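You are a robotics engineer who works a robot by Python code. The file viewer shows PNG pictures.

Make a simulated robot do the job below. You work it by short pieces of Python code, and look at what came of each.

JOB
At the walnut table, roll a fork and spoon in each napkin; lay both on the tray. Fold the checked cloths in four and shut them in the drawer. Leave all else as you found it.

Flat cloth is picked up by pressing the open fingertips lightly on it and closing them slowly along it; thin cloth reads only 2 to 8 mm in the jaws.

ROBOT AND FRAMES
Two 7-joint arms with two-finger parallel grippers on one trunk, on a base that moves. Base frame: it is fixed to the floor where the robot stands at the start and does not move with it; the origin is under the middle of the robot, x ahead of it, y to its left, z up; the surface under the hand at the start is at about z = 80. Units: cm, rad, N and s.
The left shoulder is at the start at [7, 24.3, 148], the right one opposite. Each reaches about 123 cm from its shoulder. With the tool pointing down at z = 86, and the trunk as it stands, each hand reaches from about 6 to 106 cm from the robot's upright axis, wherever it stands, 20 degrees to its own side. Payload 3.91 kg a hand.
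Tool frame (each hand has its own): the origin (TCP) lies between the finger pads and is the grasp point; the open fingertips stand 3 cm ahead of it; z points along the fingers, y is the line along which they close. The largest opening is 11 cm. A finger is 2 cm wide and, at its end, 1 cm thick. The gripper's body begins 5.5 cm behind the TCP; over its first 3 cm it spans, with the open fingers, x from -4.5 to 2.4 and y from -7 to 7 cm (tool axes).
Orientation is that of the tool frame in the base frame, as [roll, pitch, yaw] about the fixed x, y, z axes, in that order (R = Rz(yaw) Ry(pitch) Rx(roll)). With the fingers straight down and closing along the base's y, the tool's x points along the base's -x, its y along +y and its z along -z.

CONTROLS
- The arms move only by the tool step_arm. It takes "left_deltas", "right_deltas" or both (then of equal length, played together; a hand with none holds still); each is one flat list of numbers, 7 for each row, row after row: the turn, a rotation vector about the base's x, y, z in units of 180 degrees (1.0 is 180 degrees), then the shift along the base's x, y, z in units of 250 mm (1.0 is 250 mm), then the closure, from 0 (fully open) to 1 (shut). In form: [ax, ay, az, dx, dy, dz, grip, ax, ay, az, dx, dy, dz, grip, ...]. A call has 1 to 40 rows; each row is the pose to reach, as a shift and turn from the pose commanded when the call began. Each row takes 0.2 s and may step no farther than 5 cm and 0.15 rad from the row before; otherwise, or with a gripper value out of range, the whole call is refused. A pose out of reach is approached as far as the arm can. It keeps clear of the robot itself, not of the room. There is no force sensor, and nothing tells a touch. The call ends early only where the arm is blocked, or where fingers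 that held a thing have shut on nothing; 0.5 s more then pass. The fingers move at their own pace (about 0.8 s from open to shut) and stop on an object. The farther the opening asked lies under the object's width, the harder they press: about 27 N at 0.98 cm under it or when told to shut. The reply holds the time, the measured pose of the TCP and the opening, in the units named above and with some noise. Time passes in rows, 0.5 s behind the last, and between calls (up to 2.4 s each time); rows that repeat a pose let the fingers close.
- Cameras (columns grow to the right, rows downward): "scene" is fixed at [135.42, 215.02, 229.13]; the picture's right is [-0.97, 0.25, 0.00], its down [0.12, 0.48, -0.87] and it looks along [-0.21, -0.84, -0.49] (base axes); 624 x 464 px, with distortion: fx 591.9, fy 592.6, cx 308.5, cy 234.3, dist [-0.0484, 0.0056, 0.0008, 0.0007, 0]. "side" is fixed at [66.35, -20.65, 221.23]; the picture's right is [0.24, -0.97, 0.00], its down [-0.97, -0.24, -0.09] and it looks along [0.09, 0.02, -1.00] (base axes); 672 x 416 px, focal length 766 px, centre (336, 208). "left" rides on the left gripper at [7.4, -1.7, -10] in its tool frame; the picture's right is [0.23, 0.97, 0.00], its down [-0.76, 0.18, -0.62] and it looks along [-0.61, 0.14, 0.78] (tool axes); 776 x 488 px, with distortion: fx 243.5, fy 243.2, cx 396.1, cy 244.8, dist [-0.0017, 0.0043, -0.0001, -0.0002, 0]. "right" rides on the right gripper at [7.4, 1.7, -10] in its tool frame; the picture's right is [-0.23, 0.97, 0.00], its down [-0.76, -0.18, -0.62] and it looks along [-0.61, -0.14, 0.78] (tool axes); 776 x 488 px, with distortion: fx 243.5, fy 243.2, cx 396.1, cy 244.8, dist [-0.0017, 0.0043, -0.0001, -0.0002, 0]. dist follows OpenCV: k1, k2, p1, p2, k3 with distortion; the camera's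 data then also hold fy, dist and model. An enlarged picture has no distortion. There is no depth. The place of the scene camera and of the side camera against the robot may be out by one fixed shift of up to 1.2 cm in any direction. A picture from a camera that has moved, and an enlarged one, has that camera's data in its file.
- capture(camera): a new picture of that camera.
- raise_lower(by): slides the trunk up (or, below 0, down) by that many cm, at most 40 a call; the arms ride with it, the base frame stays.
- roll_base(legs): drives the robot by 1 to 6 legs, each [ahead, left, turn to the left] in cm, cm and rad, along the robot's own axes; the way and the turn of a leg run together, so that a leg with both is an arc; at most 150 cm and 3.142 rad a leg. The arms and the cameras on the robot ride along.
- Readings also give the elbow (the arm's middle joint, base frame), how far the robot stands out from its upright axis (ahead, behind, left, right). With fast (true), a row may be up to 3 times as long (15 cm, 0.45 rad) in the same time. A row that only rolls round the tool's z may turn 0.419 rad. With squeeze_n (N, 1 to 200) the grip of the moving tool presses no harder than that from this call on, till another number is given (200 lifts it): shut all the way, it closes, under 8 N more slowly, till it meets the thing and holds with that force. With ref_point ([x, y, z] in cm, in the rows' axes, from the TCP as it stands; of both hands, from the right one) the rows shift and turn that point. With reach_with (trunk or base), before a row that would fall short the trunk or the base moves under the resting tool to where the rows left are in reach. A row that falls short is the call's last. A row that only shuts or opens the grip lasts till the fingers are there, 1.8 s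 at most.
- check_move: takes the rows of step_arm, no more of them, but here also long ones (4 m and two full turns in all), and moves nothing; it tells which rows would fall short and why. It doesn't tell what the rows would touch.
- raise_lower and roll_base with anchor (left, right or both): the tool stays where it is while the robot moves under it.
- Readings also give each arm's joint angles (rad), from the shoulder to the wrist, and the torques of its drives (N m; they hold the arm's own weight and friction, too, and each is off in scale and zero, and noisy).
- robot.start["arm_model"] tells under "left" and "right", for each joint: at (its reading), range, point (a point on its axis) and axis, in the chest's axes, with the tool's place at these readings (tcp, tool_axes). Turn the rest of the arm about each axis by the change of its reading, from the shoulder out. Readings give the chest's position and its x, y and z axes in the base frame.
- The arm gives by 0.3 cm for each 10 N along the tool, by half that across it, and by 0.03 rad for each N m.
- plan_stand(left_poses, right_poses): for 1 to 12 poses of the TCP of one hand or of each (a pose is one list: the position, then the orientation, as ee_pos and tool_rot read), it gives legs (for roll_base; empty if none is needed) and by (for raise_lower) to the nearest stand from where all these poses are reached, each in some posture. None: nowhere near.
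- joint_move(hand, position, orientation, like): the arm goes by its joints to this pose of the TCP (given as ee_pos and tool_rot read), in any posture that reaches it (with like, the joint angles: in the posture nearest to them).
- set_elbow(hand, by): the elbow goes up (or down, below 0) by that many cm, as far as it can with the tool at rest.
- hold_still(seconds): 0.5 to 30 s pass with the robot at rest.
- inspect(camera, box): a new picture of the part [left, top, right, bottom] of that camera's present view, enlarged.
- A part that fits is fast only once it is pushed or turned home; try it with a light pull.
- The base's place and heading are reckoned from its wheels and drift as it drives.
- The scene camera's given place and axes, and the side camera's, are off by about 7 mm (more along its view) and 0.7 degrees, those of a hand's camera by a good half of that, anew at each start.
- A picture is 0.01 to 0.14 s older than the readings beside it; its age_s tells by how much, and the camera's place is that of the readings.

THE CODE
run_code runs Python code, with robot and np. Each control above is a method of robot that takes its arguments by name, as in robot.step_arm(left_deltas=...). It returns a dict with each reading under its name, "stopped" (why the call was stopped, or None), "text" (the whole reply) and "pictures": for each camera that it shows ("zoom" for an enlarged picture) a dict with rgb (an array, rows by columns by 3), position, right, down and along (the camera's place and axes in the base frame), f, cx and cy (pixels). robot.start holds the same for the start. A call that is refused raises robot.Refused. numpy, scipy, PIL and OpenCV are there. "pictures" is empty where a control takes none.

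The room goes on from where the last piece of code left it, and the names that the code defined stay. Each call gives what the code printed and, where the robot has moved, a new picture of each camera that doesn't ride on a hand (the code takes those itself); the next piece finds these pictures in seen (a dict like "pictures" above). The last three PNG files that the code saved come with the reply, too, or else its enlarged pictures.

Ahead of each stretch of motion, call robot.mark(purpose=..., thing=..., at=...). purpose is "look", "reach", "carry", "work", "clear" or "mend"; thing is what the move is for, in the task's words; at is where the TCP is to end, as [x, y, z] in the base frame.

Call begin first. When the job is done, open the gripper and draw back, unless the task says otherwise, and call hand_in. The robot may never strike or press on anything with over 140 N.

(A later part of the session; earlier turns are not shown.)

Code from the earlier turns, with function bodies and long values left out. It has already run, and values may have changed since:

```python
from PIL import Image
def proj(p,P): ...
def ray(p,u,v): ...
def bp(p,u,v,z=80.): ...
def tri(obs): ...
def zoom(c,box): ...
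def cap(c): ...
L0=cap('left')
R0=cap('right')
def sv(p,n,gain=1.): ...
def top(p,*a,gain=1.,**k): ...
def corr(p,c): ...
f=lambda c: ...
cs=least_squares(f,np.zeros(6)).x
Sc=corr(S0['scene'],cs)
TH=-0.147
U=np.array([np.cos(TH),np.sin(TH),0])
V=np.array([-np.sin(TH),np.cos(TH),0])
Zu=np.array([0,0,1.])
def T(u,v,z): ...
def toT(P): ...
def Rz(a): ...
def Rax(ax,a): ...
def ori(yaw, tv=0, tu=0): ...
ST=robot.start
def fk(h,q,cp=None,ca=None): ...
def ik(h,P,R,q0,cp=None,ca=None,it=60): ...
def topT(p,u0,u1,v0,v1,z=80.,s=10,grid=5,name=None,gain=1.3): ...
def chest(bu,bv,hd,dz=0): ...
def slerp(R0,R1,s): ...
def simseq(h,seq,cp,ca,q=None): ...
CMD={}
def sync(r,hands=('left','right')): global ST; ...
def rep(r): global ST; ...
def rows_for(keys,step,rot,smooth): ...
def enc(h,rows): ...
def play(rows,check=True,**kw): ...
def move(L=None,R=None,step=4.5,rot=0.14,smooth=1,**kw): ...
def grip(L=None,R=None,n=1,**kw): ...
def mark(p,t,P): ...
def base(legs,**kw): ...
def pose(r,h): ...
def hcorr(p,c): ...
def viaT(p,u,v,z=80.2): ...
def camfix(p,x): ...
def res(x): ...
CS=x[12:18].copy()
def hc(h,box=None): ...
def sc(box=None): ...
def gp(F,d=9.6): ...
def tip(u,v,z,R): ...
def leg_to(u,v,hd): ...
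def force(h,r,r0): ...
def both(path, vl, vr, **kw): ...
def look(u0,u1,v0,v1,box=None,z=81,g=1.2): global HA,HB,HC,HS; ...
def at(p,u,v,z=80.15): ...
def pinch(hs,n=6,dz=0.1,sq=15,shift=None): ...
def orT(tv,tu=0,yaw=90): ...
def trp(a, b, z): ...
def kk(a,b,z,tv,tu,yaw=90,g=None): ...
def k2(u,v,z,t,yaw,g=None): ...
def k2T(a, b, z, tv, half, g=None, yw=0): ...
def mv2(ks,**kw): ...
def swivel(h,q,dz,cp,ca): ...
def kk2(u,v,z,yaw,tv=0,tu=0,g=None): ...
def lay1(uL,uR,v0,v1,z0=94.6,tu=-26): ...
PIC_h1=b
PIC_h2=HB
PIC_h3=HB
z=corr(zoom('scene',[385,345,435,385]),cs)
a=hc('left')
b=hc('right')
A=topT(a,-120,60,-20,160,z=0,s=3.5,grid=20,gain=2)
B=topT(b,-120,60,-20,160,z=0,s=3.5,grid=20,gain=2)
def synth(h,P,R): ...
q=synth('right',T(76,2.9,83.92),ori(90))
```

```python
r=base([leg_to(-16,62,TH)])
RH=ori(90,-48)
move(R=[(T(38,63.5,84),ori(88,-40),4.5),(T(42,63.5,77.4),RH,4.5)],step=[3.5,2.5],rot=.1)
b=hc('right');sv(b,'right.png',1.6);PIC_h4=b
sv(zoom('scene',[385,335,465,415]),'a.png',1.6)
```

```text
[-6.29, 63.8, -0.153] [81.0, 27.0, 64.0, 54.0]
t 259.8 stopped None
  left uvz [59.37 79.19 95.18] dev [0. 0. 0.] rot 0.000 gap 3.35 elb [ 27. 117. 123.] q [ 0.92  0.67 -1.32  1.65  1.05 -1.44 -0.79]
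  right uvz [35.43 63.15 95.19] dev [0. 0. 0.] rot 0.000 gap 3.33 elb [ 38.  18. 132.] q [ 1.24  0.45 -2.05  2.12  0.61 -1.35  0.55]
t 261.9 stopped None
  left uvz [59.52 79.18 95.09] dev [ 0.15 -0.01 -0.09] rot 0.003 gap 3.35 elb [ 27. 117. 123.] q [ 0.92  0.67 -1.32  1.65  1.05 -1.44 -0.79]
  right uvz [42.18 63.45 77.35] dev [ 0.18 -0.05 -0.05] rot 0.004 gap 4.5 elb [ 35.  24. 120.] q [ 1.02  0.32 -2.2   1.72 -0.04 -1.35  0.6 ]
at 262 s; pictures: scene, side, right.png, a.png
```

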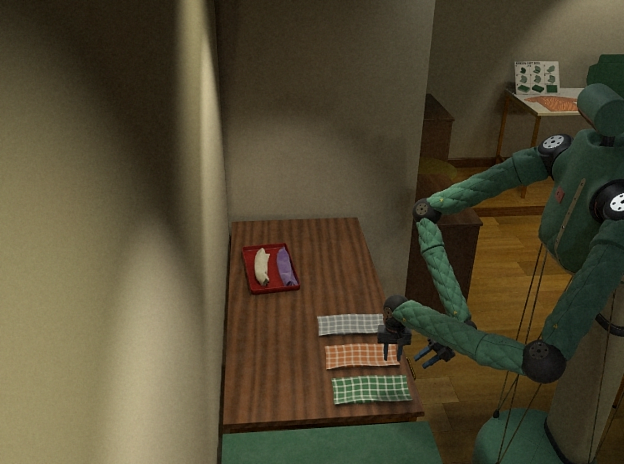

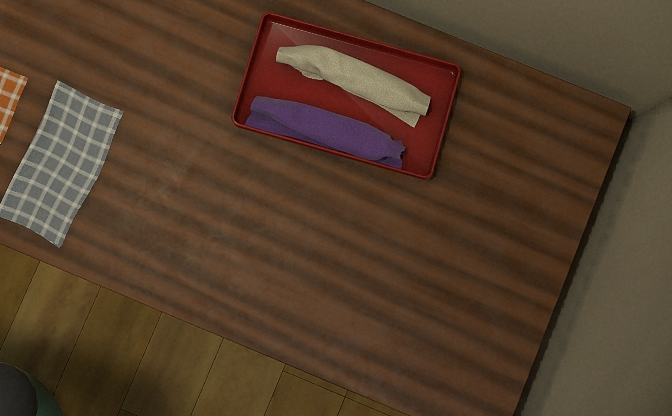

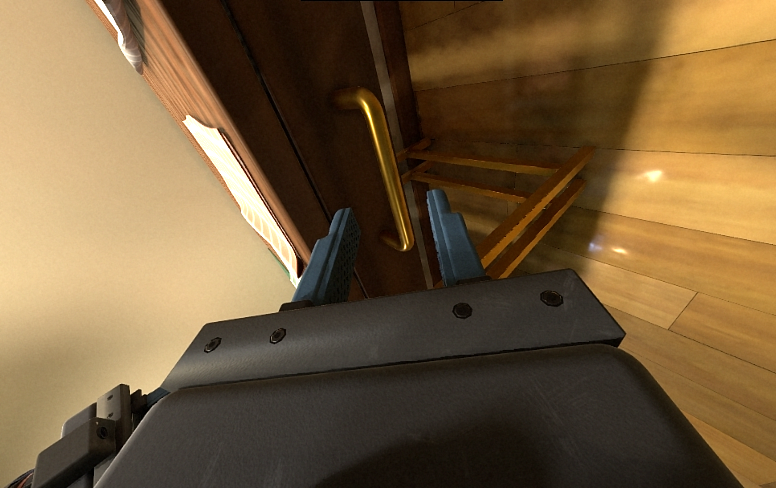

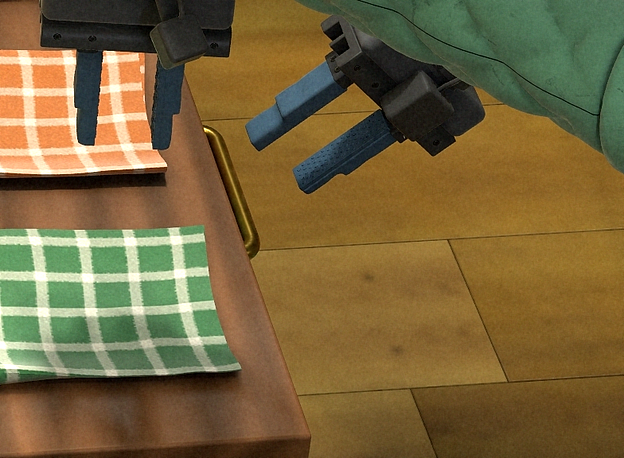

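```python
sync(ST)
print(proj(b,T(47.5,57.9,72.5)),proj(b,T(47.5,69.1,72.5)))
print('bar',at(b,366,99,72.5),at(b,406,243,72.5),at(b,388,165,72.5),'posts',at(b,342,99,72.5),at(b,387,240,72.5))
def atu(p,a,c,u):
    d=toT(ray(p,a,c));o=toT(p['position']);return (o+d*(u-o[0])/d[0]).round(2)
for u in (51,51.5): print('top',atu(b,222,0,u),atu(b,325,208,u),'bottom',atu(b,372,5,u),atu(b,430,285,u))
sv(hc('right',[200,0,480,300]),'right.png',2.2)
```

```text
[371.2360228  103.36162135] [407.09584546 242.19987112]
bar [47.93 57.63 72.5 ] [47.7  69.28 72.5 ] [47.4  61.87 72.5 ] posts [50.81 57.47 72.5 ] [50.84 70.26 72.5 ]
top [51.   52.   77.13] [51.   63.99 76.91] bottom [51.   53.03 67.93] [51.   81.36 68.09]
top [51.5  51.89 76.97] [51.5  64.22 76.75] bottom [51.5  52.95 67.52] [51.5  82.08 67.68]
at 262 s; pictures: right.png
```

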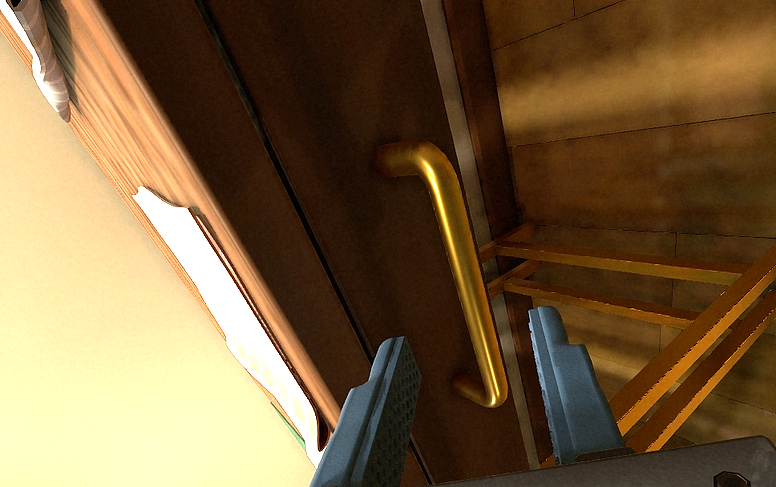

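```python
PH=tip(48.4,63.5,71.6,RH)
move(R=[(PH-2.5*RH[:,2],RH,3.0),(PH,RH,3.0)],step=[2,1.3])
r0=grip(R=0,squeeze_n=200)
assert r0['right_finger_gap']>.5
mark('work','drawer: pull open',PH-20*U)
r=move(R=[(PH-2*U,None,None),(PH-20*U,None,None)],step=[.7,2])
b=hc('right');sv(b,'right.png',1.6);a=hc('left');sv(a,'left.png',1.4)
zz=corr(zoom('scene',[385,315,505,425]),cs);sv(zz,'a.png',1.7)
```

```text
t 263.2 stopped None
  left uvz [59.53 79.16 95.09] dev [ 0.   -0.02  0.  ] rot 0.000 gap 3.35 elb [ 27. 117. 123.] q [ 0.92  0.67 -1.32  1.65  1.05 -1.44 -0.79]
  right uvz [46.13 63.5  73.59] dev [-0.04  0.   -0.02] rot 0.002 gap 2.99 elb [ 34.  25. 119.] q [ 1.    0.29 -2.19  1.58 -0.04 -1.25  0.6 ]
t 264.0 stopped None
  left uvz [59.52 79.18 95.07] dev [ 0.    0.   -0.02] rot 0.000 gap 3.35 elb [ 27. 117. 123.] q [ 0.92  0.67 -1.32  1.65  1.05 -1.44 -0.79]
  right uvz [46.23 63.49 73.68] dev [ 0.06 -0.01  0.07] rot 0.006 gap 1.19 elb [ 34.  25. 119.] q [ 1.    0.29 -2.19  1.58 -0.04 -1.25  0.6 ]
t 266.8 stopped None
  left uvz [59.49 79.18 95.12] dev [-0.03 -0.    0.03] rot 0.000 gap 3.35 elb [ 27. 117. 123.] q [ 0.92  0.67 -1.32  1.65  1.05 -1.44 -0.79]
  right uvz [26.53 63.37 73.68] dev [ 0.36 -0.13  0.07] rot 0.013 gap 1.19 elb [ 28.  24. 112.] q [ 0.82  0.33 -2.22  1.79 -0.22 -1.55  0.62]
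at 267 s; pictures: scene, side, right.png, left.png, a.png
```

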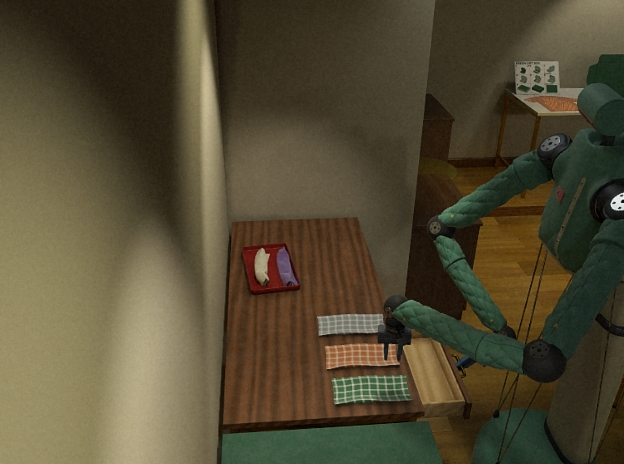

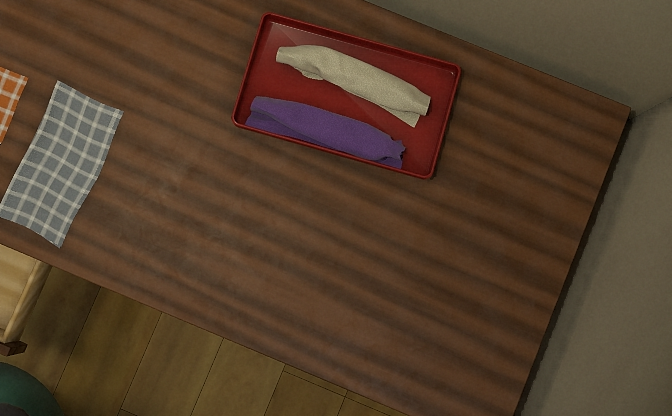

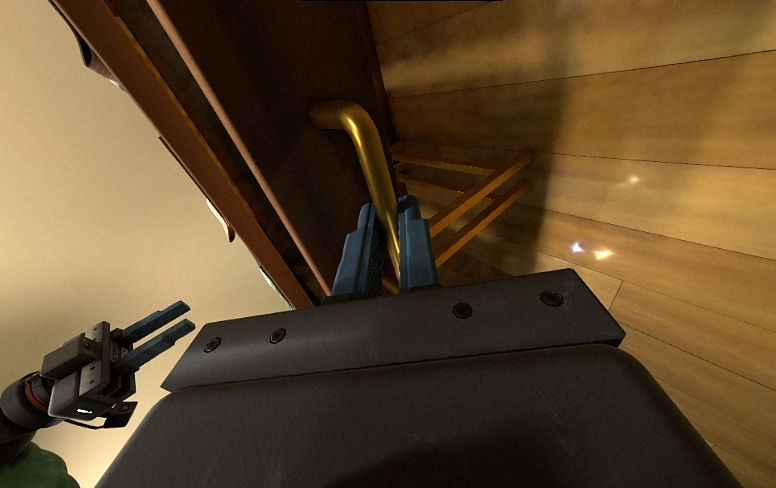

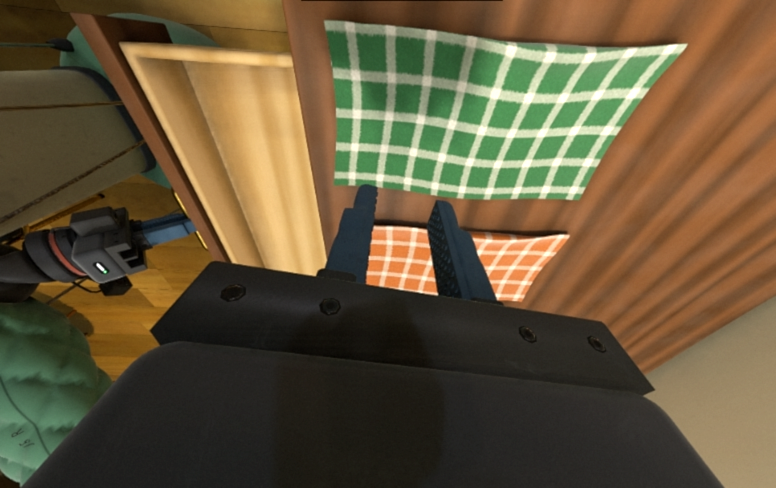

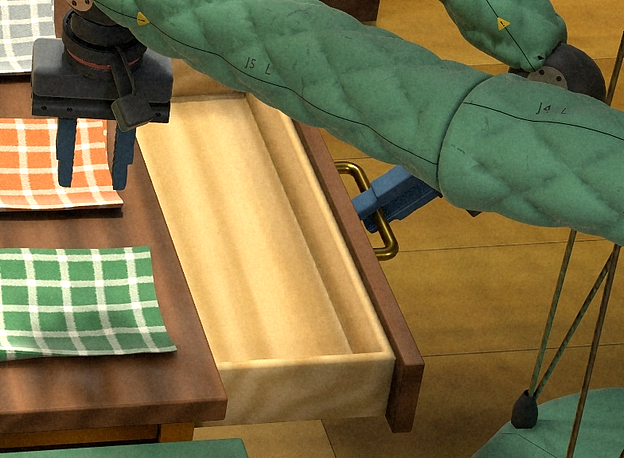

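```python
mark('work','drawer: pull open',PH-28*U)
r=move(R=[(PH-24*U,None,None)],step=1)
d=toT(np.array(r['right_ee_pos'])-CMD['right'][0])[0]
if d<.6: r=move(R=[(PH-28*U,None,None)],step=.8)
b=hc('right');a=hc('left');sv(a,'left.png',1.4);sv(b,'right.png',1.6)
zz=corr(zoom('scene',[385,315,505,425]),cs);sv(zz,'a.png',1.7)
zs=sc([0,200,160,400])
```

```text
t 268.1 stopped None
  left uvz [59.52 79.17 95.1 ] dev [-0.01 -0.01  0.01] rot 0.000 gap 3.35 elb [ 27. 117. 123.] q [ 0.92  0.67 -1.32  1.65  1.05 -1.44 -0.79]
  right uvz [22.53 63.34 73.68] dev [ 0.35 -0.16  0.07] rot 0.013 gap 1.19 elb [ 24.  22. 110.] q [ 0.74  0.35 -2.18  1.82 -0.29 -1.6   0.58]
t 269.5 stopped None
  left uvz [59.5  79.15 95.13] dev [-0.03 -0.03  0.04] rot 0.000 gap 3.35 elb [ 27. 117. 123.] q [ 0.92  0.67 -1.32  1.65  1.05 -1.44 -0.79]
  right uvz [18.47 63.33 73.68] dev [ 0.3  -0.17  0.07] rot 0.013 gap 1.19 elb [ 22.  22. 108.] q [ 0.68  0.35 -2.18  1.84 -0.34 -1.64  0.57]
at 270 s; pictures: scene, side, left.png, right.png, a.png
```

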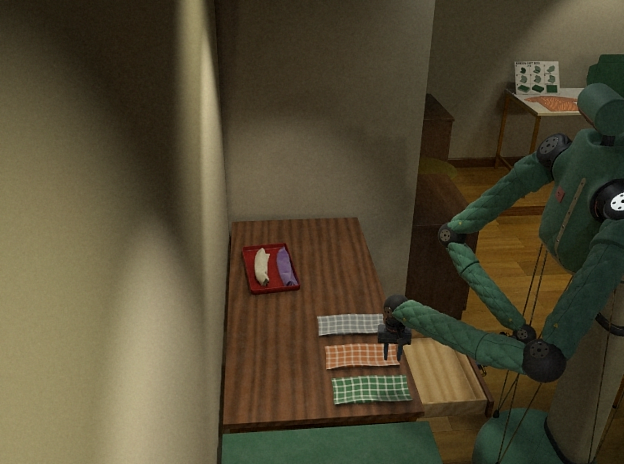

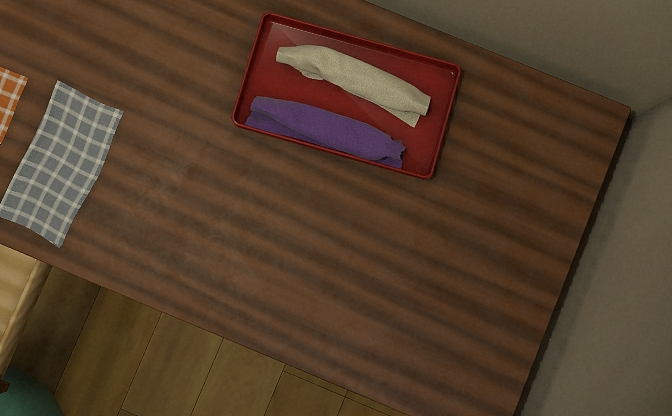

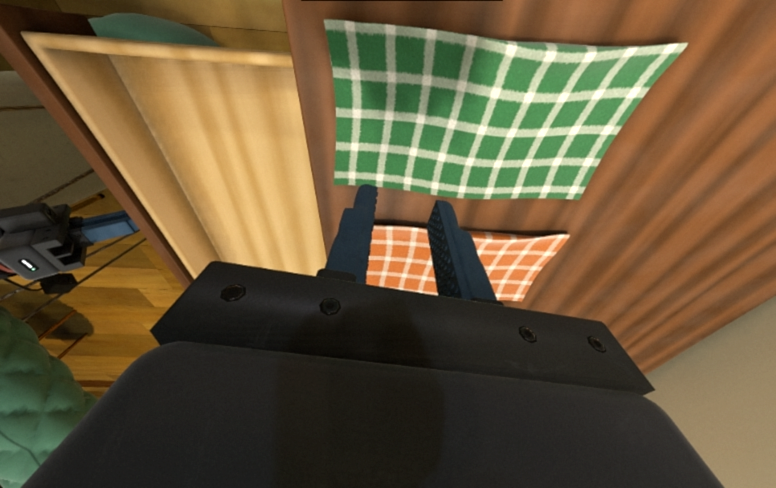

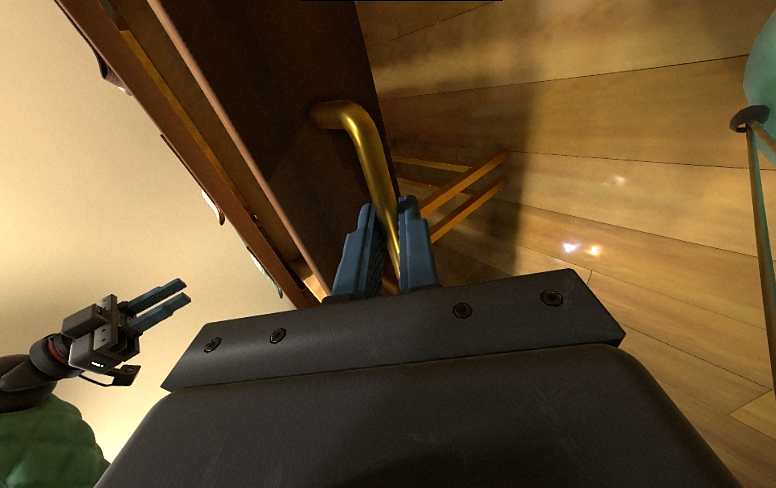

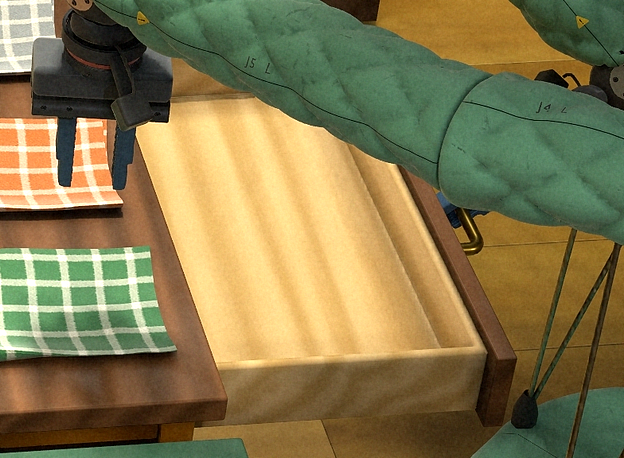

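```python
def line_uz(obs):
    # line along V seen in several pictures -> (u,z)
    A=[];B=[]
    for p,x,y in obs:
        d=toT(ray(p,x,y));o=toT(p['position']);n=np.array([d[2],-d[0]]);n/=np.linalg.norm(n);A.append(n);B.append(n@o[[0,2]])
    return np.linalg.lstsq(np.array(A),np.array(B),rcond=None)[0].round(2)
print('table edge',at(zz,135,140,80),at(zz,226,395,80),at(a,290,40,80),at(a,322,230,80))
print('floor/front',line_uz([(a,109,56),(a,215,258),(zz,350,150),(zz,440,348)]))
print('inner top front',line_uz([(a,45,55),(a,190,265),(zz,402,175),(zz,473,346)]))
X,e=tri([(a,24,34),(zz,486,352)]);print('outer corner',toT(X),e)
for z in(75,76): print(z,'left wall in',at(a,290,66,z),at(a,50,50,z),at(zz,220,360,z),at(zz,470,346,z),'right wall',at(corr(seen['side'],CS),38,262,z),at(corr(seen['side'],CS),48,266,z))
for z in (68.5,69,69.5): print(z,'right floor',at(zz,165,102,z),at(zz,250,97,z))
topT(a,20,88,36,96,z=80.3,s=13,name='a.png',gain=1.3)
sv(hc('left',[0,0,320,280]),'left.png',1.3)
```

```text
table edge [51.05 60.74 80.  ] [50.86 92.59 80.  ] [50.14 86.79 80.  ] [50.14 68.47 80.  ]
floor/front [28.22 72.96]
inner top front [26.71 76.77]
outer corner [25.6776843  85.65685791 76.01546978] [array([ 3.8, -1.5]), array([ 1.8, -2.9])]
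75 left wall in [47.97 84.81 75.  ] [25.39 84.49 75.  ] [48.58 83.9  75.  ] [26.58 84.2  75.  ] right wall [49.89 42.22 75.  ] [49.94 40.16 75.  ]
76 left wall in [48.33 84.87 76.  ] [26.5  84.57 76.  ] [48.94 84.87 76.  ] [27.08 85.17 76.  ] right wall [50.02 41.85 76.  ] [50.07 39.81 76.  ]
68.5 right floor [42.63 41.91 68.5 ] [33.74 41.89 68.5 ]
69 right floor [42.82 42.5  69.  ] [33.95 42.49 69.  ]
69.5 right floor [43.01 43.1  69.5 ] [34.17 43.08 69.5 ]
at 270 s; pictures: a.png, left.png
```

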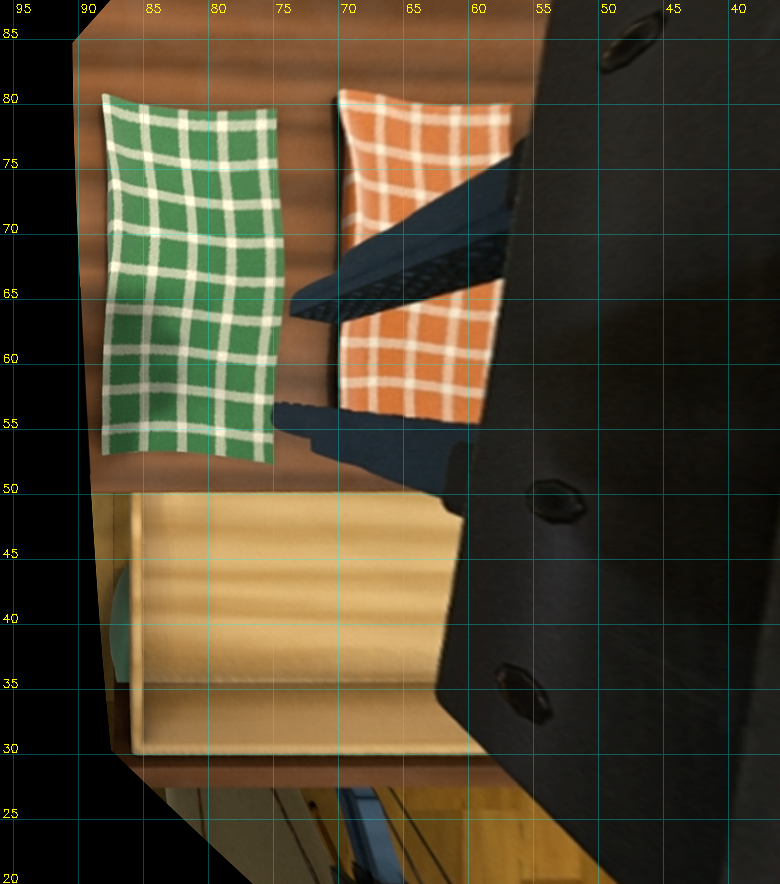

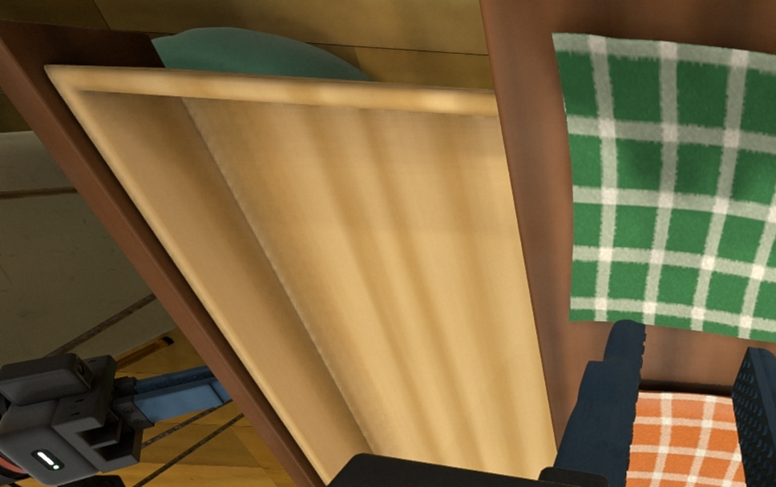

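```python
SP=15
def pair(u,v,z,half,tv=0,g=None,yw=0):
    Ry=Rz(np.radians(yw));c=T(u,v,z);d=Ry@V
    RL=Ry@Rax(V,np.radians(tv))@Rax(U,np.radians(-SP))@ori(-90);RR=Ry@Rax(V,np.radians(tv))@Rax(U,np.radians(SP))@ori(90)
    return (c+half*d-3*RL[:,2],RL,g),(c-half*d-3*RR[:,2],RR,g)
mark('clear','drawer handle',CMD['right'][0]-4*RH[:,2])
grip(R=3.0)
mark('reach','green checked cloth, middle',T(66.3,77,83.3))
kl,kr=pair(66.4,81.3,85,4.2,0,4.2)
P=CMD['right'][0]
move(R=[(P-3.5*RH[:,2]+Zu*.5,None,None),(T(22,66,88),ori(90,-32,4),4.2),(T(52,73,92),slerp(ori(90,-30),kr[1],.8),None),kr],L=[(T(60,80.5,95),None,None),(T(62,84,94),slerp(CMD['left'][1],kl[1],.4),4.2),(T(65,87,91),kl[1],None),kl],step=[2,3.5,4.5,3],rot=.12)
a=hc('left');b=hc('right')
A=topT(a,46,88,66,96,z=80.3,s=17,gain=1.3);B=topT(b,46,88,66,96,z=80.3,s=17,gain=1.4);Image.fromarray(np.hstack([A,B])).save('a.png')
sv(b,'right.png',1.3)
```

```text
t 270.4 stopped None
  left uvz [59.52 79.18 95.08] dev [ 0.    0.   -0.01] rot 0.000 gap 3.35 elb [ 28. 117. 123.] q [ 0.92  0.67 -1.32  1.64  1.05 -1.44 -0.79]
  right uvz [18.14 63.5  73.6 ] dev [-0.03  0.   -0.01] rot 0.003 gap 2.99 elb [ 22.  22. 108.] q [ 0.68  0.36 -2.18  1.84 -0.34 -1.64  0.58]
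t 274.8 stopped None
  left uvz [66.35 86.24 87.92] dev [-0.05 -0.04  0.02] rot 0.005 gap 4.23 elb [ 25. 118. 120.] q [ 0.83  0.67 -1.2   1.37  1.25 -1.19 -0.99]
  right uvz [66.4  76.31 87.87] dev [-0.   -0.01 -0.03] rot 0.004 gap 4.18 elb [ 39.  32. 124.] q [ 1.08  0.18 -1.62  1.15  1.31 -1.03 -0.59]
at 275 s; pictures: scene, side, a.png, right.png
```

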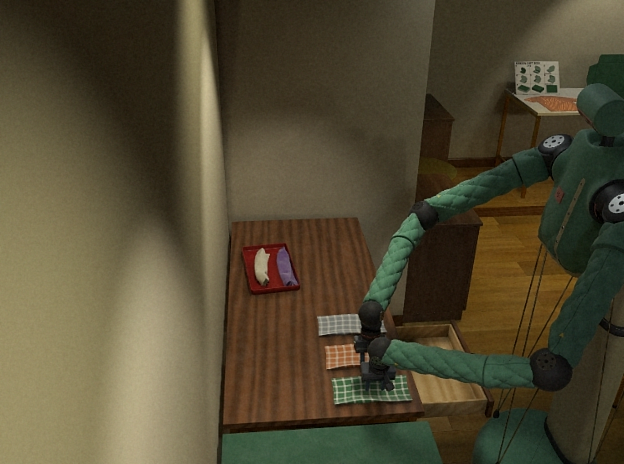

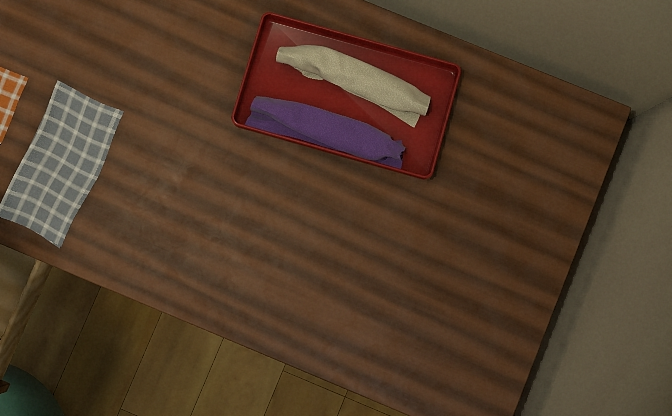

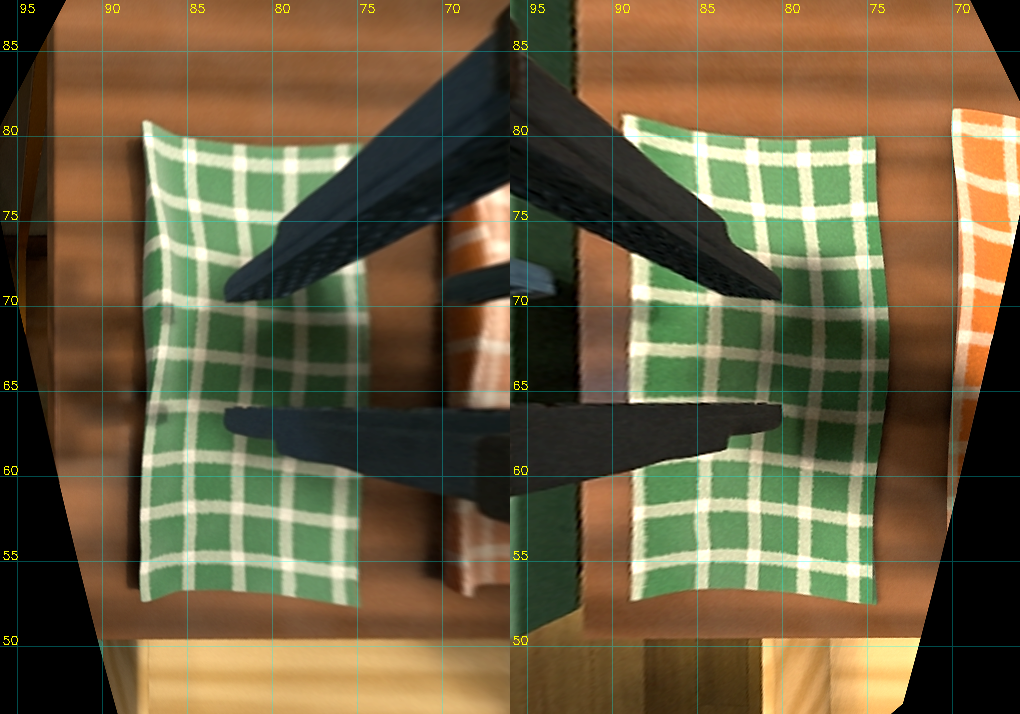

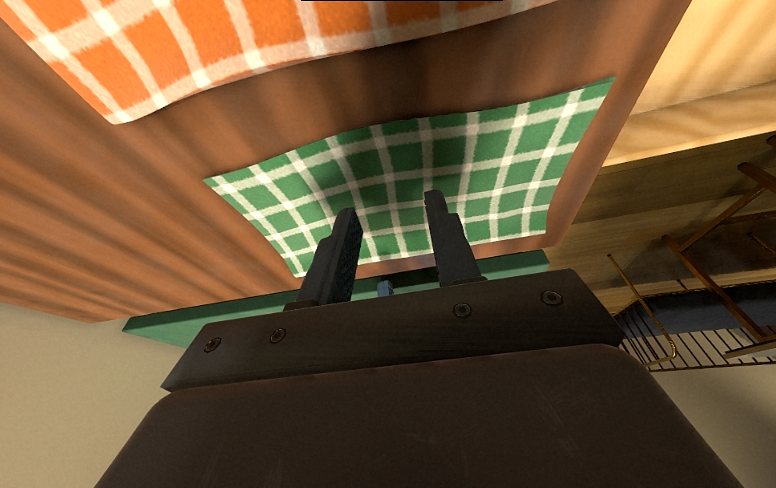

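```python
r0=ST
mv2([pair(66.5,81,81.6,4.3,0,4.2,-2.4),pair(66.5,81,80.22,4.3,0,4.2,-2.4)],step=[1.5,.5])
print([force(h,ST,r0) for h in CMD])
mark('work','green checked cloth: second fold',T(66.5,77,98))
r=grip(0,0,squeeze_n=18)
look(48,88,62,96,[0,0,200,290],g=1.3)
```

```text
t 276.2 stopped None
  left uvz [66.71 85.98 83.37] dev [-0.01 -0.09  0.25] rot 0.003 gap 4.23 elb [ 25. 115. 118.] q [ 0.8   0.62 -1.2   1.27  1.25 -1.14 -1.08]
  right uvz [66.27 75.96 83.43] dev [-0.02  0.03  0.31] rot 0.004 gap 4.18 elb [ 37.  34. 121.] q [ 1.03  0.15 -1.61  1.06  1.29 -0.99 -0.6 ]
[array([ 4.6, -0.8,  2.1]), array([0.6, 0.6, 5.8])]
t 278.2 stopped None
  left uvz [66.79 85.96 83.32] dev [ 0.08 -0.11  0.2 ] rot 0.006 gap 0.22 elb [ 25. 115. 118.] q [ 0.8   0.62 -1.2   1.26  1.25 -1.14 -1.09]
  right uvz [66.31 76.14 83.44] dev [0.02 0.22 0.32] rot 0.006 gap 0.34 elb [ 37.  34. 121.] q [ 1.03  0.15 -1.61  1.06  1.29 -0.99 -0.61]
at 278 s; pictures: scene, side, left.png, right.png, a.png
```

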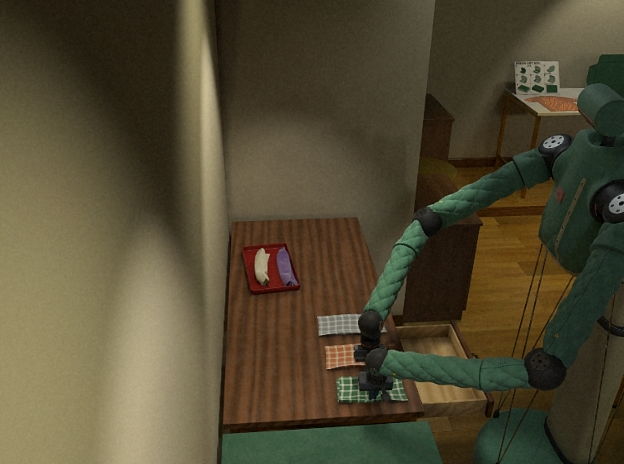

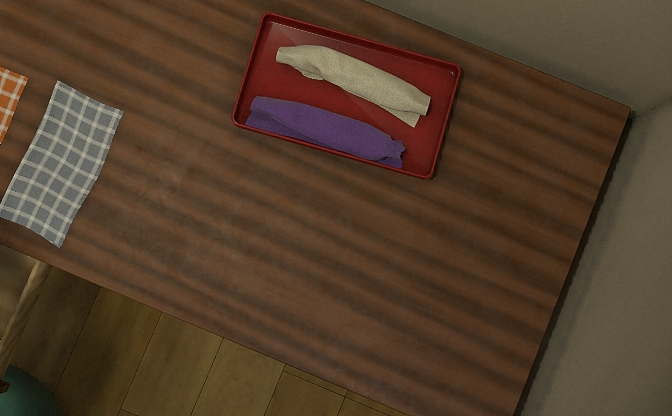

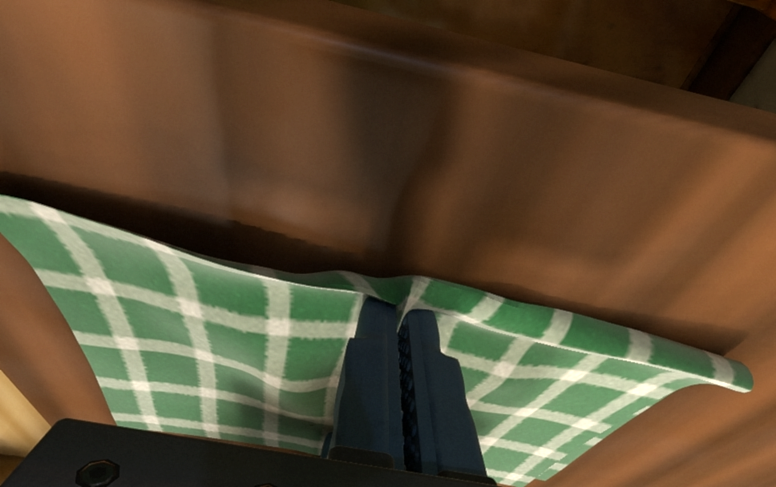

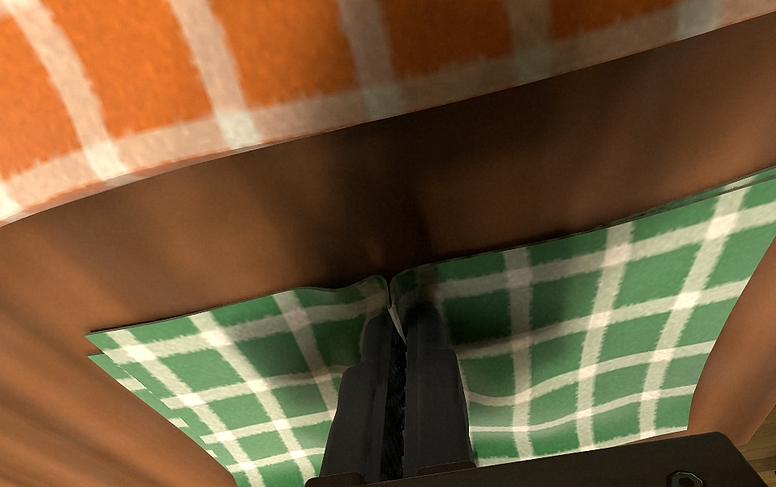

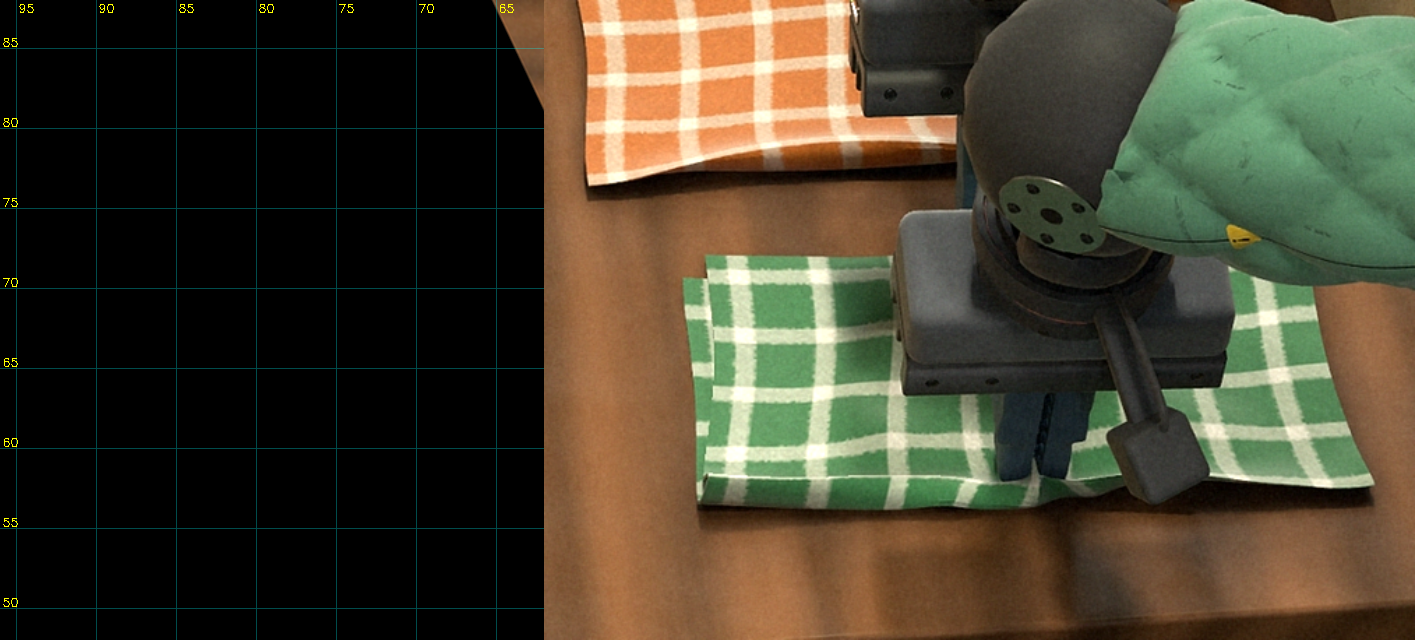

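```python
mv2([pair(66.3,81,86,4.25,0,None,-2),pair(64,79.5,94.6,4.25,0,None,0)],step=[1.7,2.4])
look(48,88,62,96,[0,0,200,290],g=1.4,z=88)
```

```text
t 280.3 stopped None
  left uvz [63.96 84.38 97.45] dev [-0.04 -0.15 -0.05] rot 0.002 gap 0.22 elb [ 25. 121. 123.] q [ 0.87  0.74 -1.17  1.58  1.26 -1.29 -0.85]
  right uvz [63.9  74.51 97.51] dev [-0.1   0.04  0.01] rot 0.003 gap 0.34 elb [ 40.  26. 128.] q [ 1.16  0.28 -1.59  1.39  1.3  -1.13 -0.46]
at 283 s; pictures: scene, side, left.png, right.png, a.png
```

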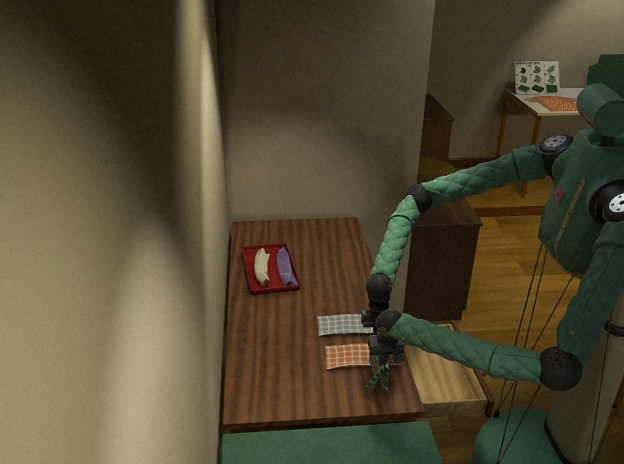

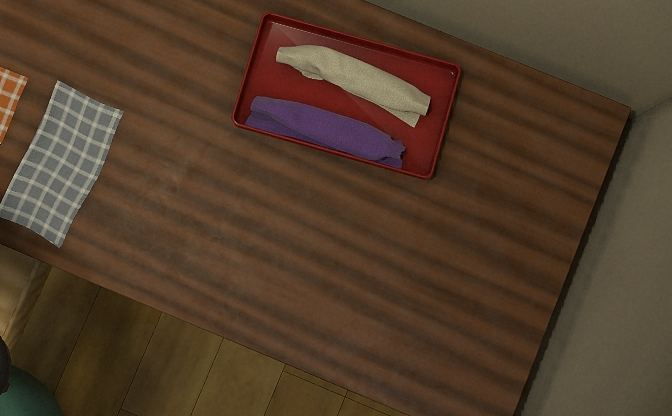

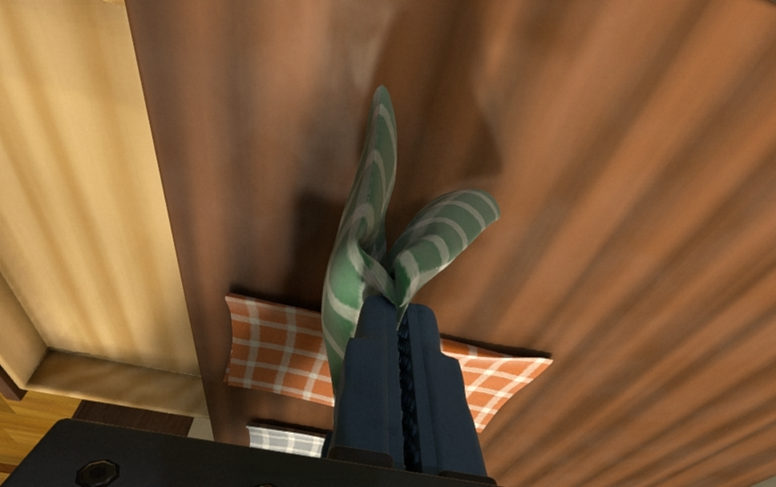

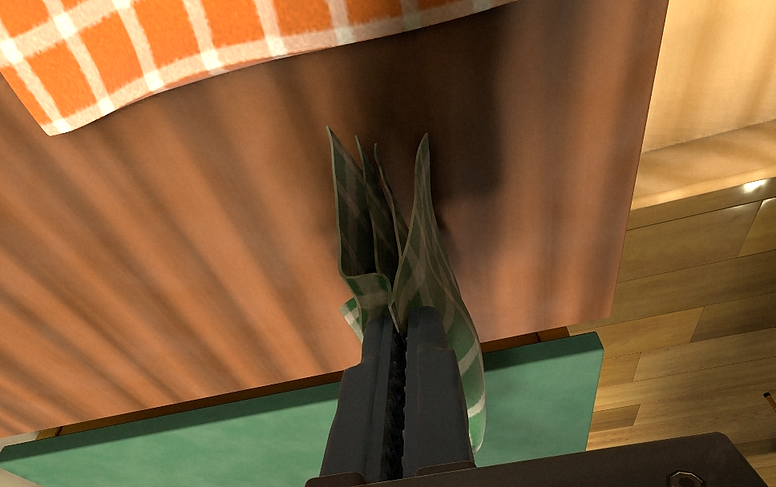

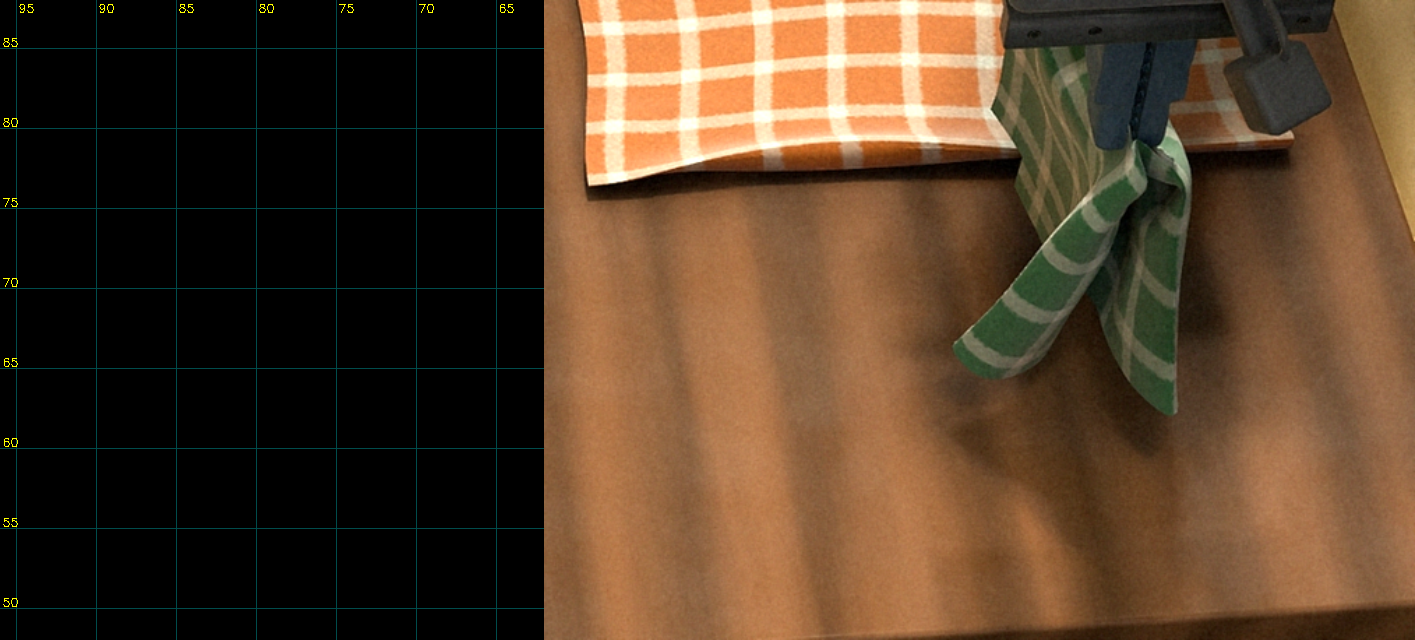

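```python
mark('carry','green checked cloth into the drawer',T(33,72.5,74.5))
mv2([pair(54,77.2,94.6,4.25,-5),pair(48.6,76.9,90,4.25,-9),pair(47.8,76.9,85,4.25,-10)],step=[2.6,2.4,2])
a=hc('left');b=hc('right');sv(a,'left.png',1.3);sv(b,'right.png',1.3)
zz=corr(zoom('scene',[385,315,505,425]),cs);sv(zz,'a.png',1.6)
```

```text
t 285.4 stopped None
  left uvz [47.29 81.81 87.91] dev [-0.01 -0.12  0.06] rot 0.003 gap 0.22 elb [ 15. 125. 120.] q [ 0.63  0.86 -1.25  1.88  0.88 -1.04 -0.6 ]
  right uvz [47.28 71.89 87.88] dev [-0.02  0.02  0.03] rot 0.005 gap 0.34 elb [ 34.  20. 122.] q [ 1.    0.41 -1.73  1.73  0.81 -1.02 -0.09]
at 288 s; pictures: scene, side, left.png, right.png, a.png
```

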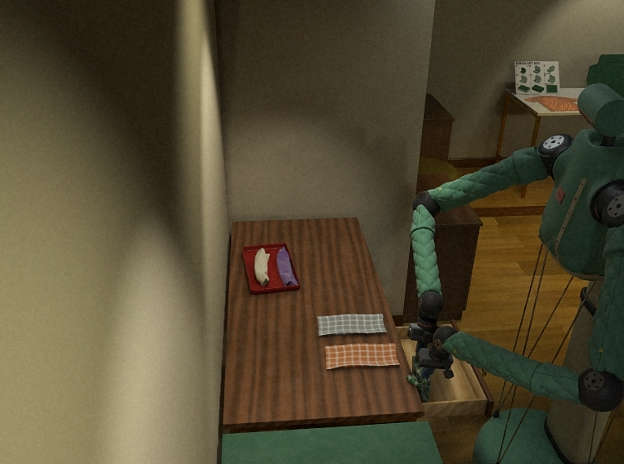

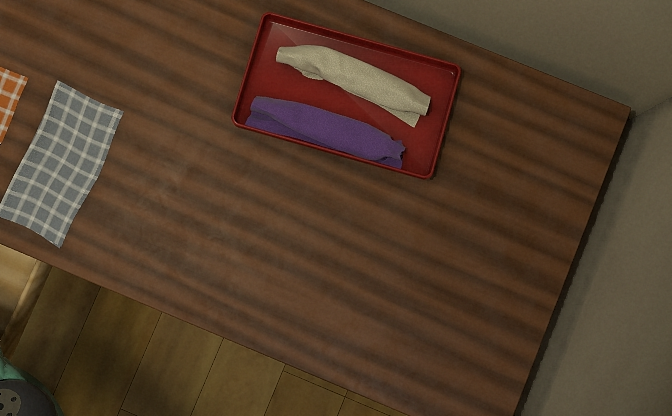

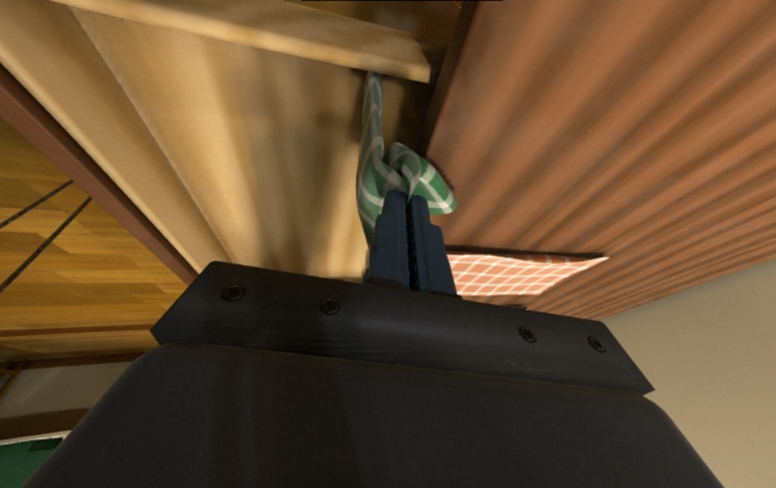

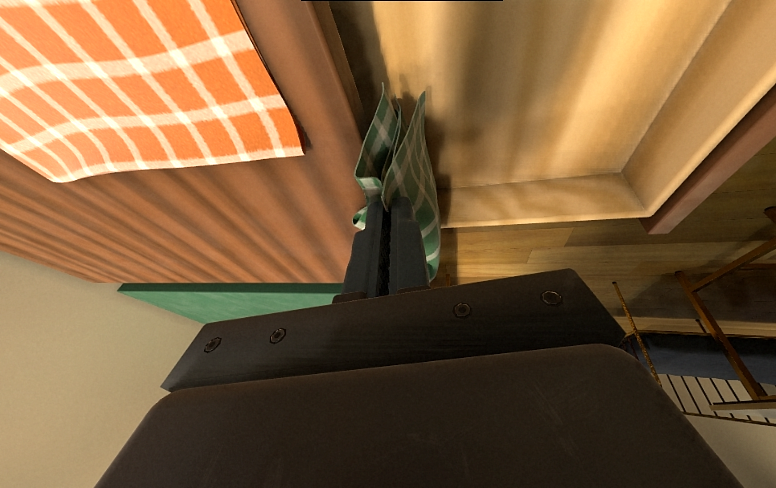

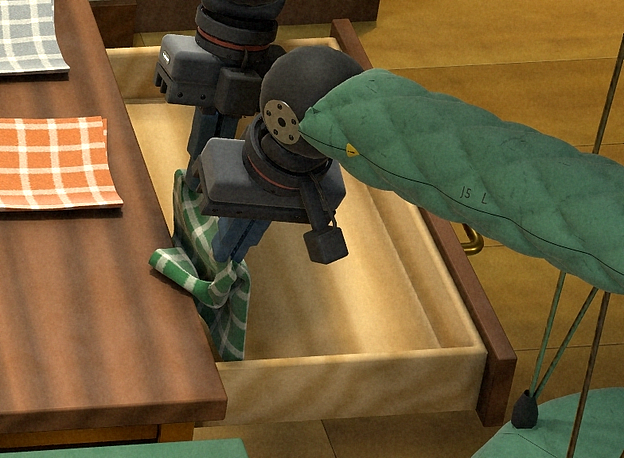

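```python
def atv(p,x,y,v):
    d=toT(ray(p,x,y));o=toT(p['position']);return (o+d*(v-o[1])/d[1]).round(2)
X,e=tri([(b,652,216),(zz,486,352)]);print(toT(X),e)
print(at(a,200,28,76),at(a,380,72,76),at(a,200,12,76),at(b,500,219,76),at(b,500,225,76))
for v in(84.3,84.7): print(v,atv(b,622,172,v),atv(b,450,188,v),atv(b,643,208,v))
for u in (26,26.4): print(u,atu(b,622,172,u),atu(b,730,5,u),atu(a,76,8,u),atu(a,225,255,u))
```

```text
[25.24019693 85.28340899 75.66335771] [array([-6.8, -1.2]), array([ 4.6, -3.3])]
[35.99 85.03 76.  ] [46.33 84.76 76.  ] [36.27 85.75 76.  ] [39.13 84.28 76.  ] [39.01 85.34 76.  ]
84.3 [25.7  84.3  70.07] [44.55 84.3  70.16] [25.86 84.3  75.6 ]
84.7 [25.38 84.7  69.62] [44.56 84.7  69.72] [25.54 84.7  75.25]
26 [26.   83.93 70.48] [26.   70.59 70.41] [26.   82.35 69.66] [26.   52.3  70.78]
26.4 [26.4  83.44 71.04] [26.4  70.39 70.97] [26.4  82.55 70.23] [26.4  53.17 71.32]
at 288 s; pictures: none, as the robot has not moved
```

```python
mv2([pair(45.2,76.4,83.2,4.25,-12),pair(39,76.4,77.8,4.25,-12),pair(33.2,76.4,73.2,4.25,-9),pair(31.2,76.4,71.7,4.25,-6)],step=[1.8,2,2,1.2])
def lookD(v0=40,v1=90,z=70.6):
    global HA,HB,HC
    HA=hc('left');HB=hc('right');sv(HA,'left.png',1.3);sv(HB,'right.png',1.3)
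    HC=corr(zoom('scene',[395,315,505,420]),cs);sv(HC,'a.png',1.6)
lookD()
```

```text
t 294.1 stopped None
  left uvz [30.83 81.31 74.61] dev [-0.06 -0.11  0.03] rot 0.005 gap 0.22 elb [  7. 126. 115.] q [ 0.4   0.87 -1.34  1.88  0.64 -0.89 -0.47]
  right uvz [30.81 71.41 74.59] dev [-0.08  0.04  0.01] rot 0.008 gap 0.34 elb [ 27.  20. 113.] q [ 0.79  0.4  -1.83  1.74  0.56 -0.96  0.07]
at 294 s; pictures: scene, side, left.png, right.png, a.png
```

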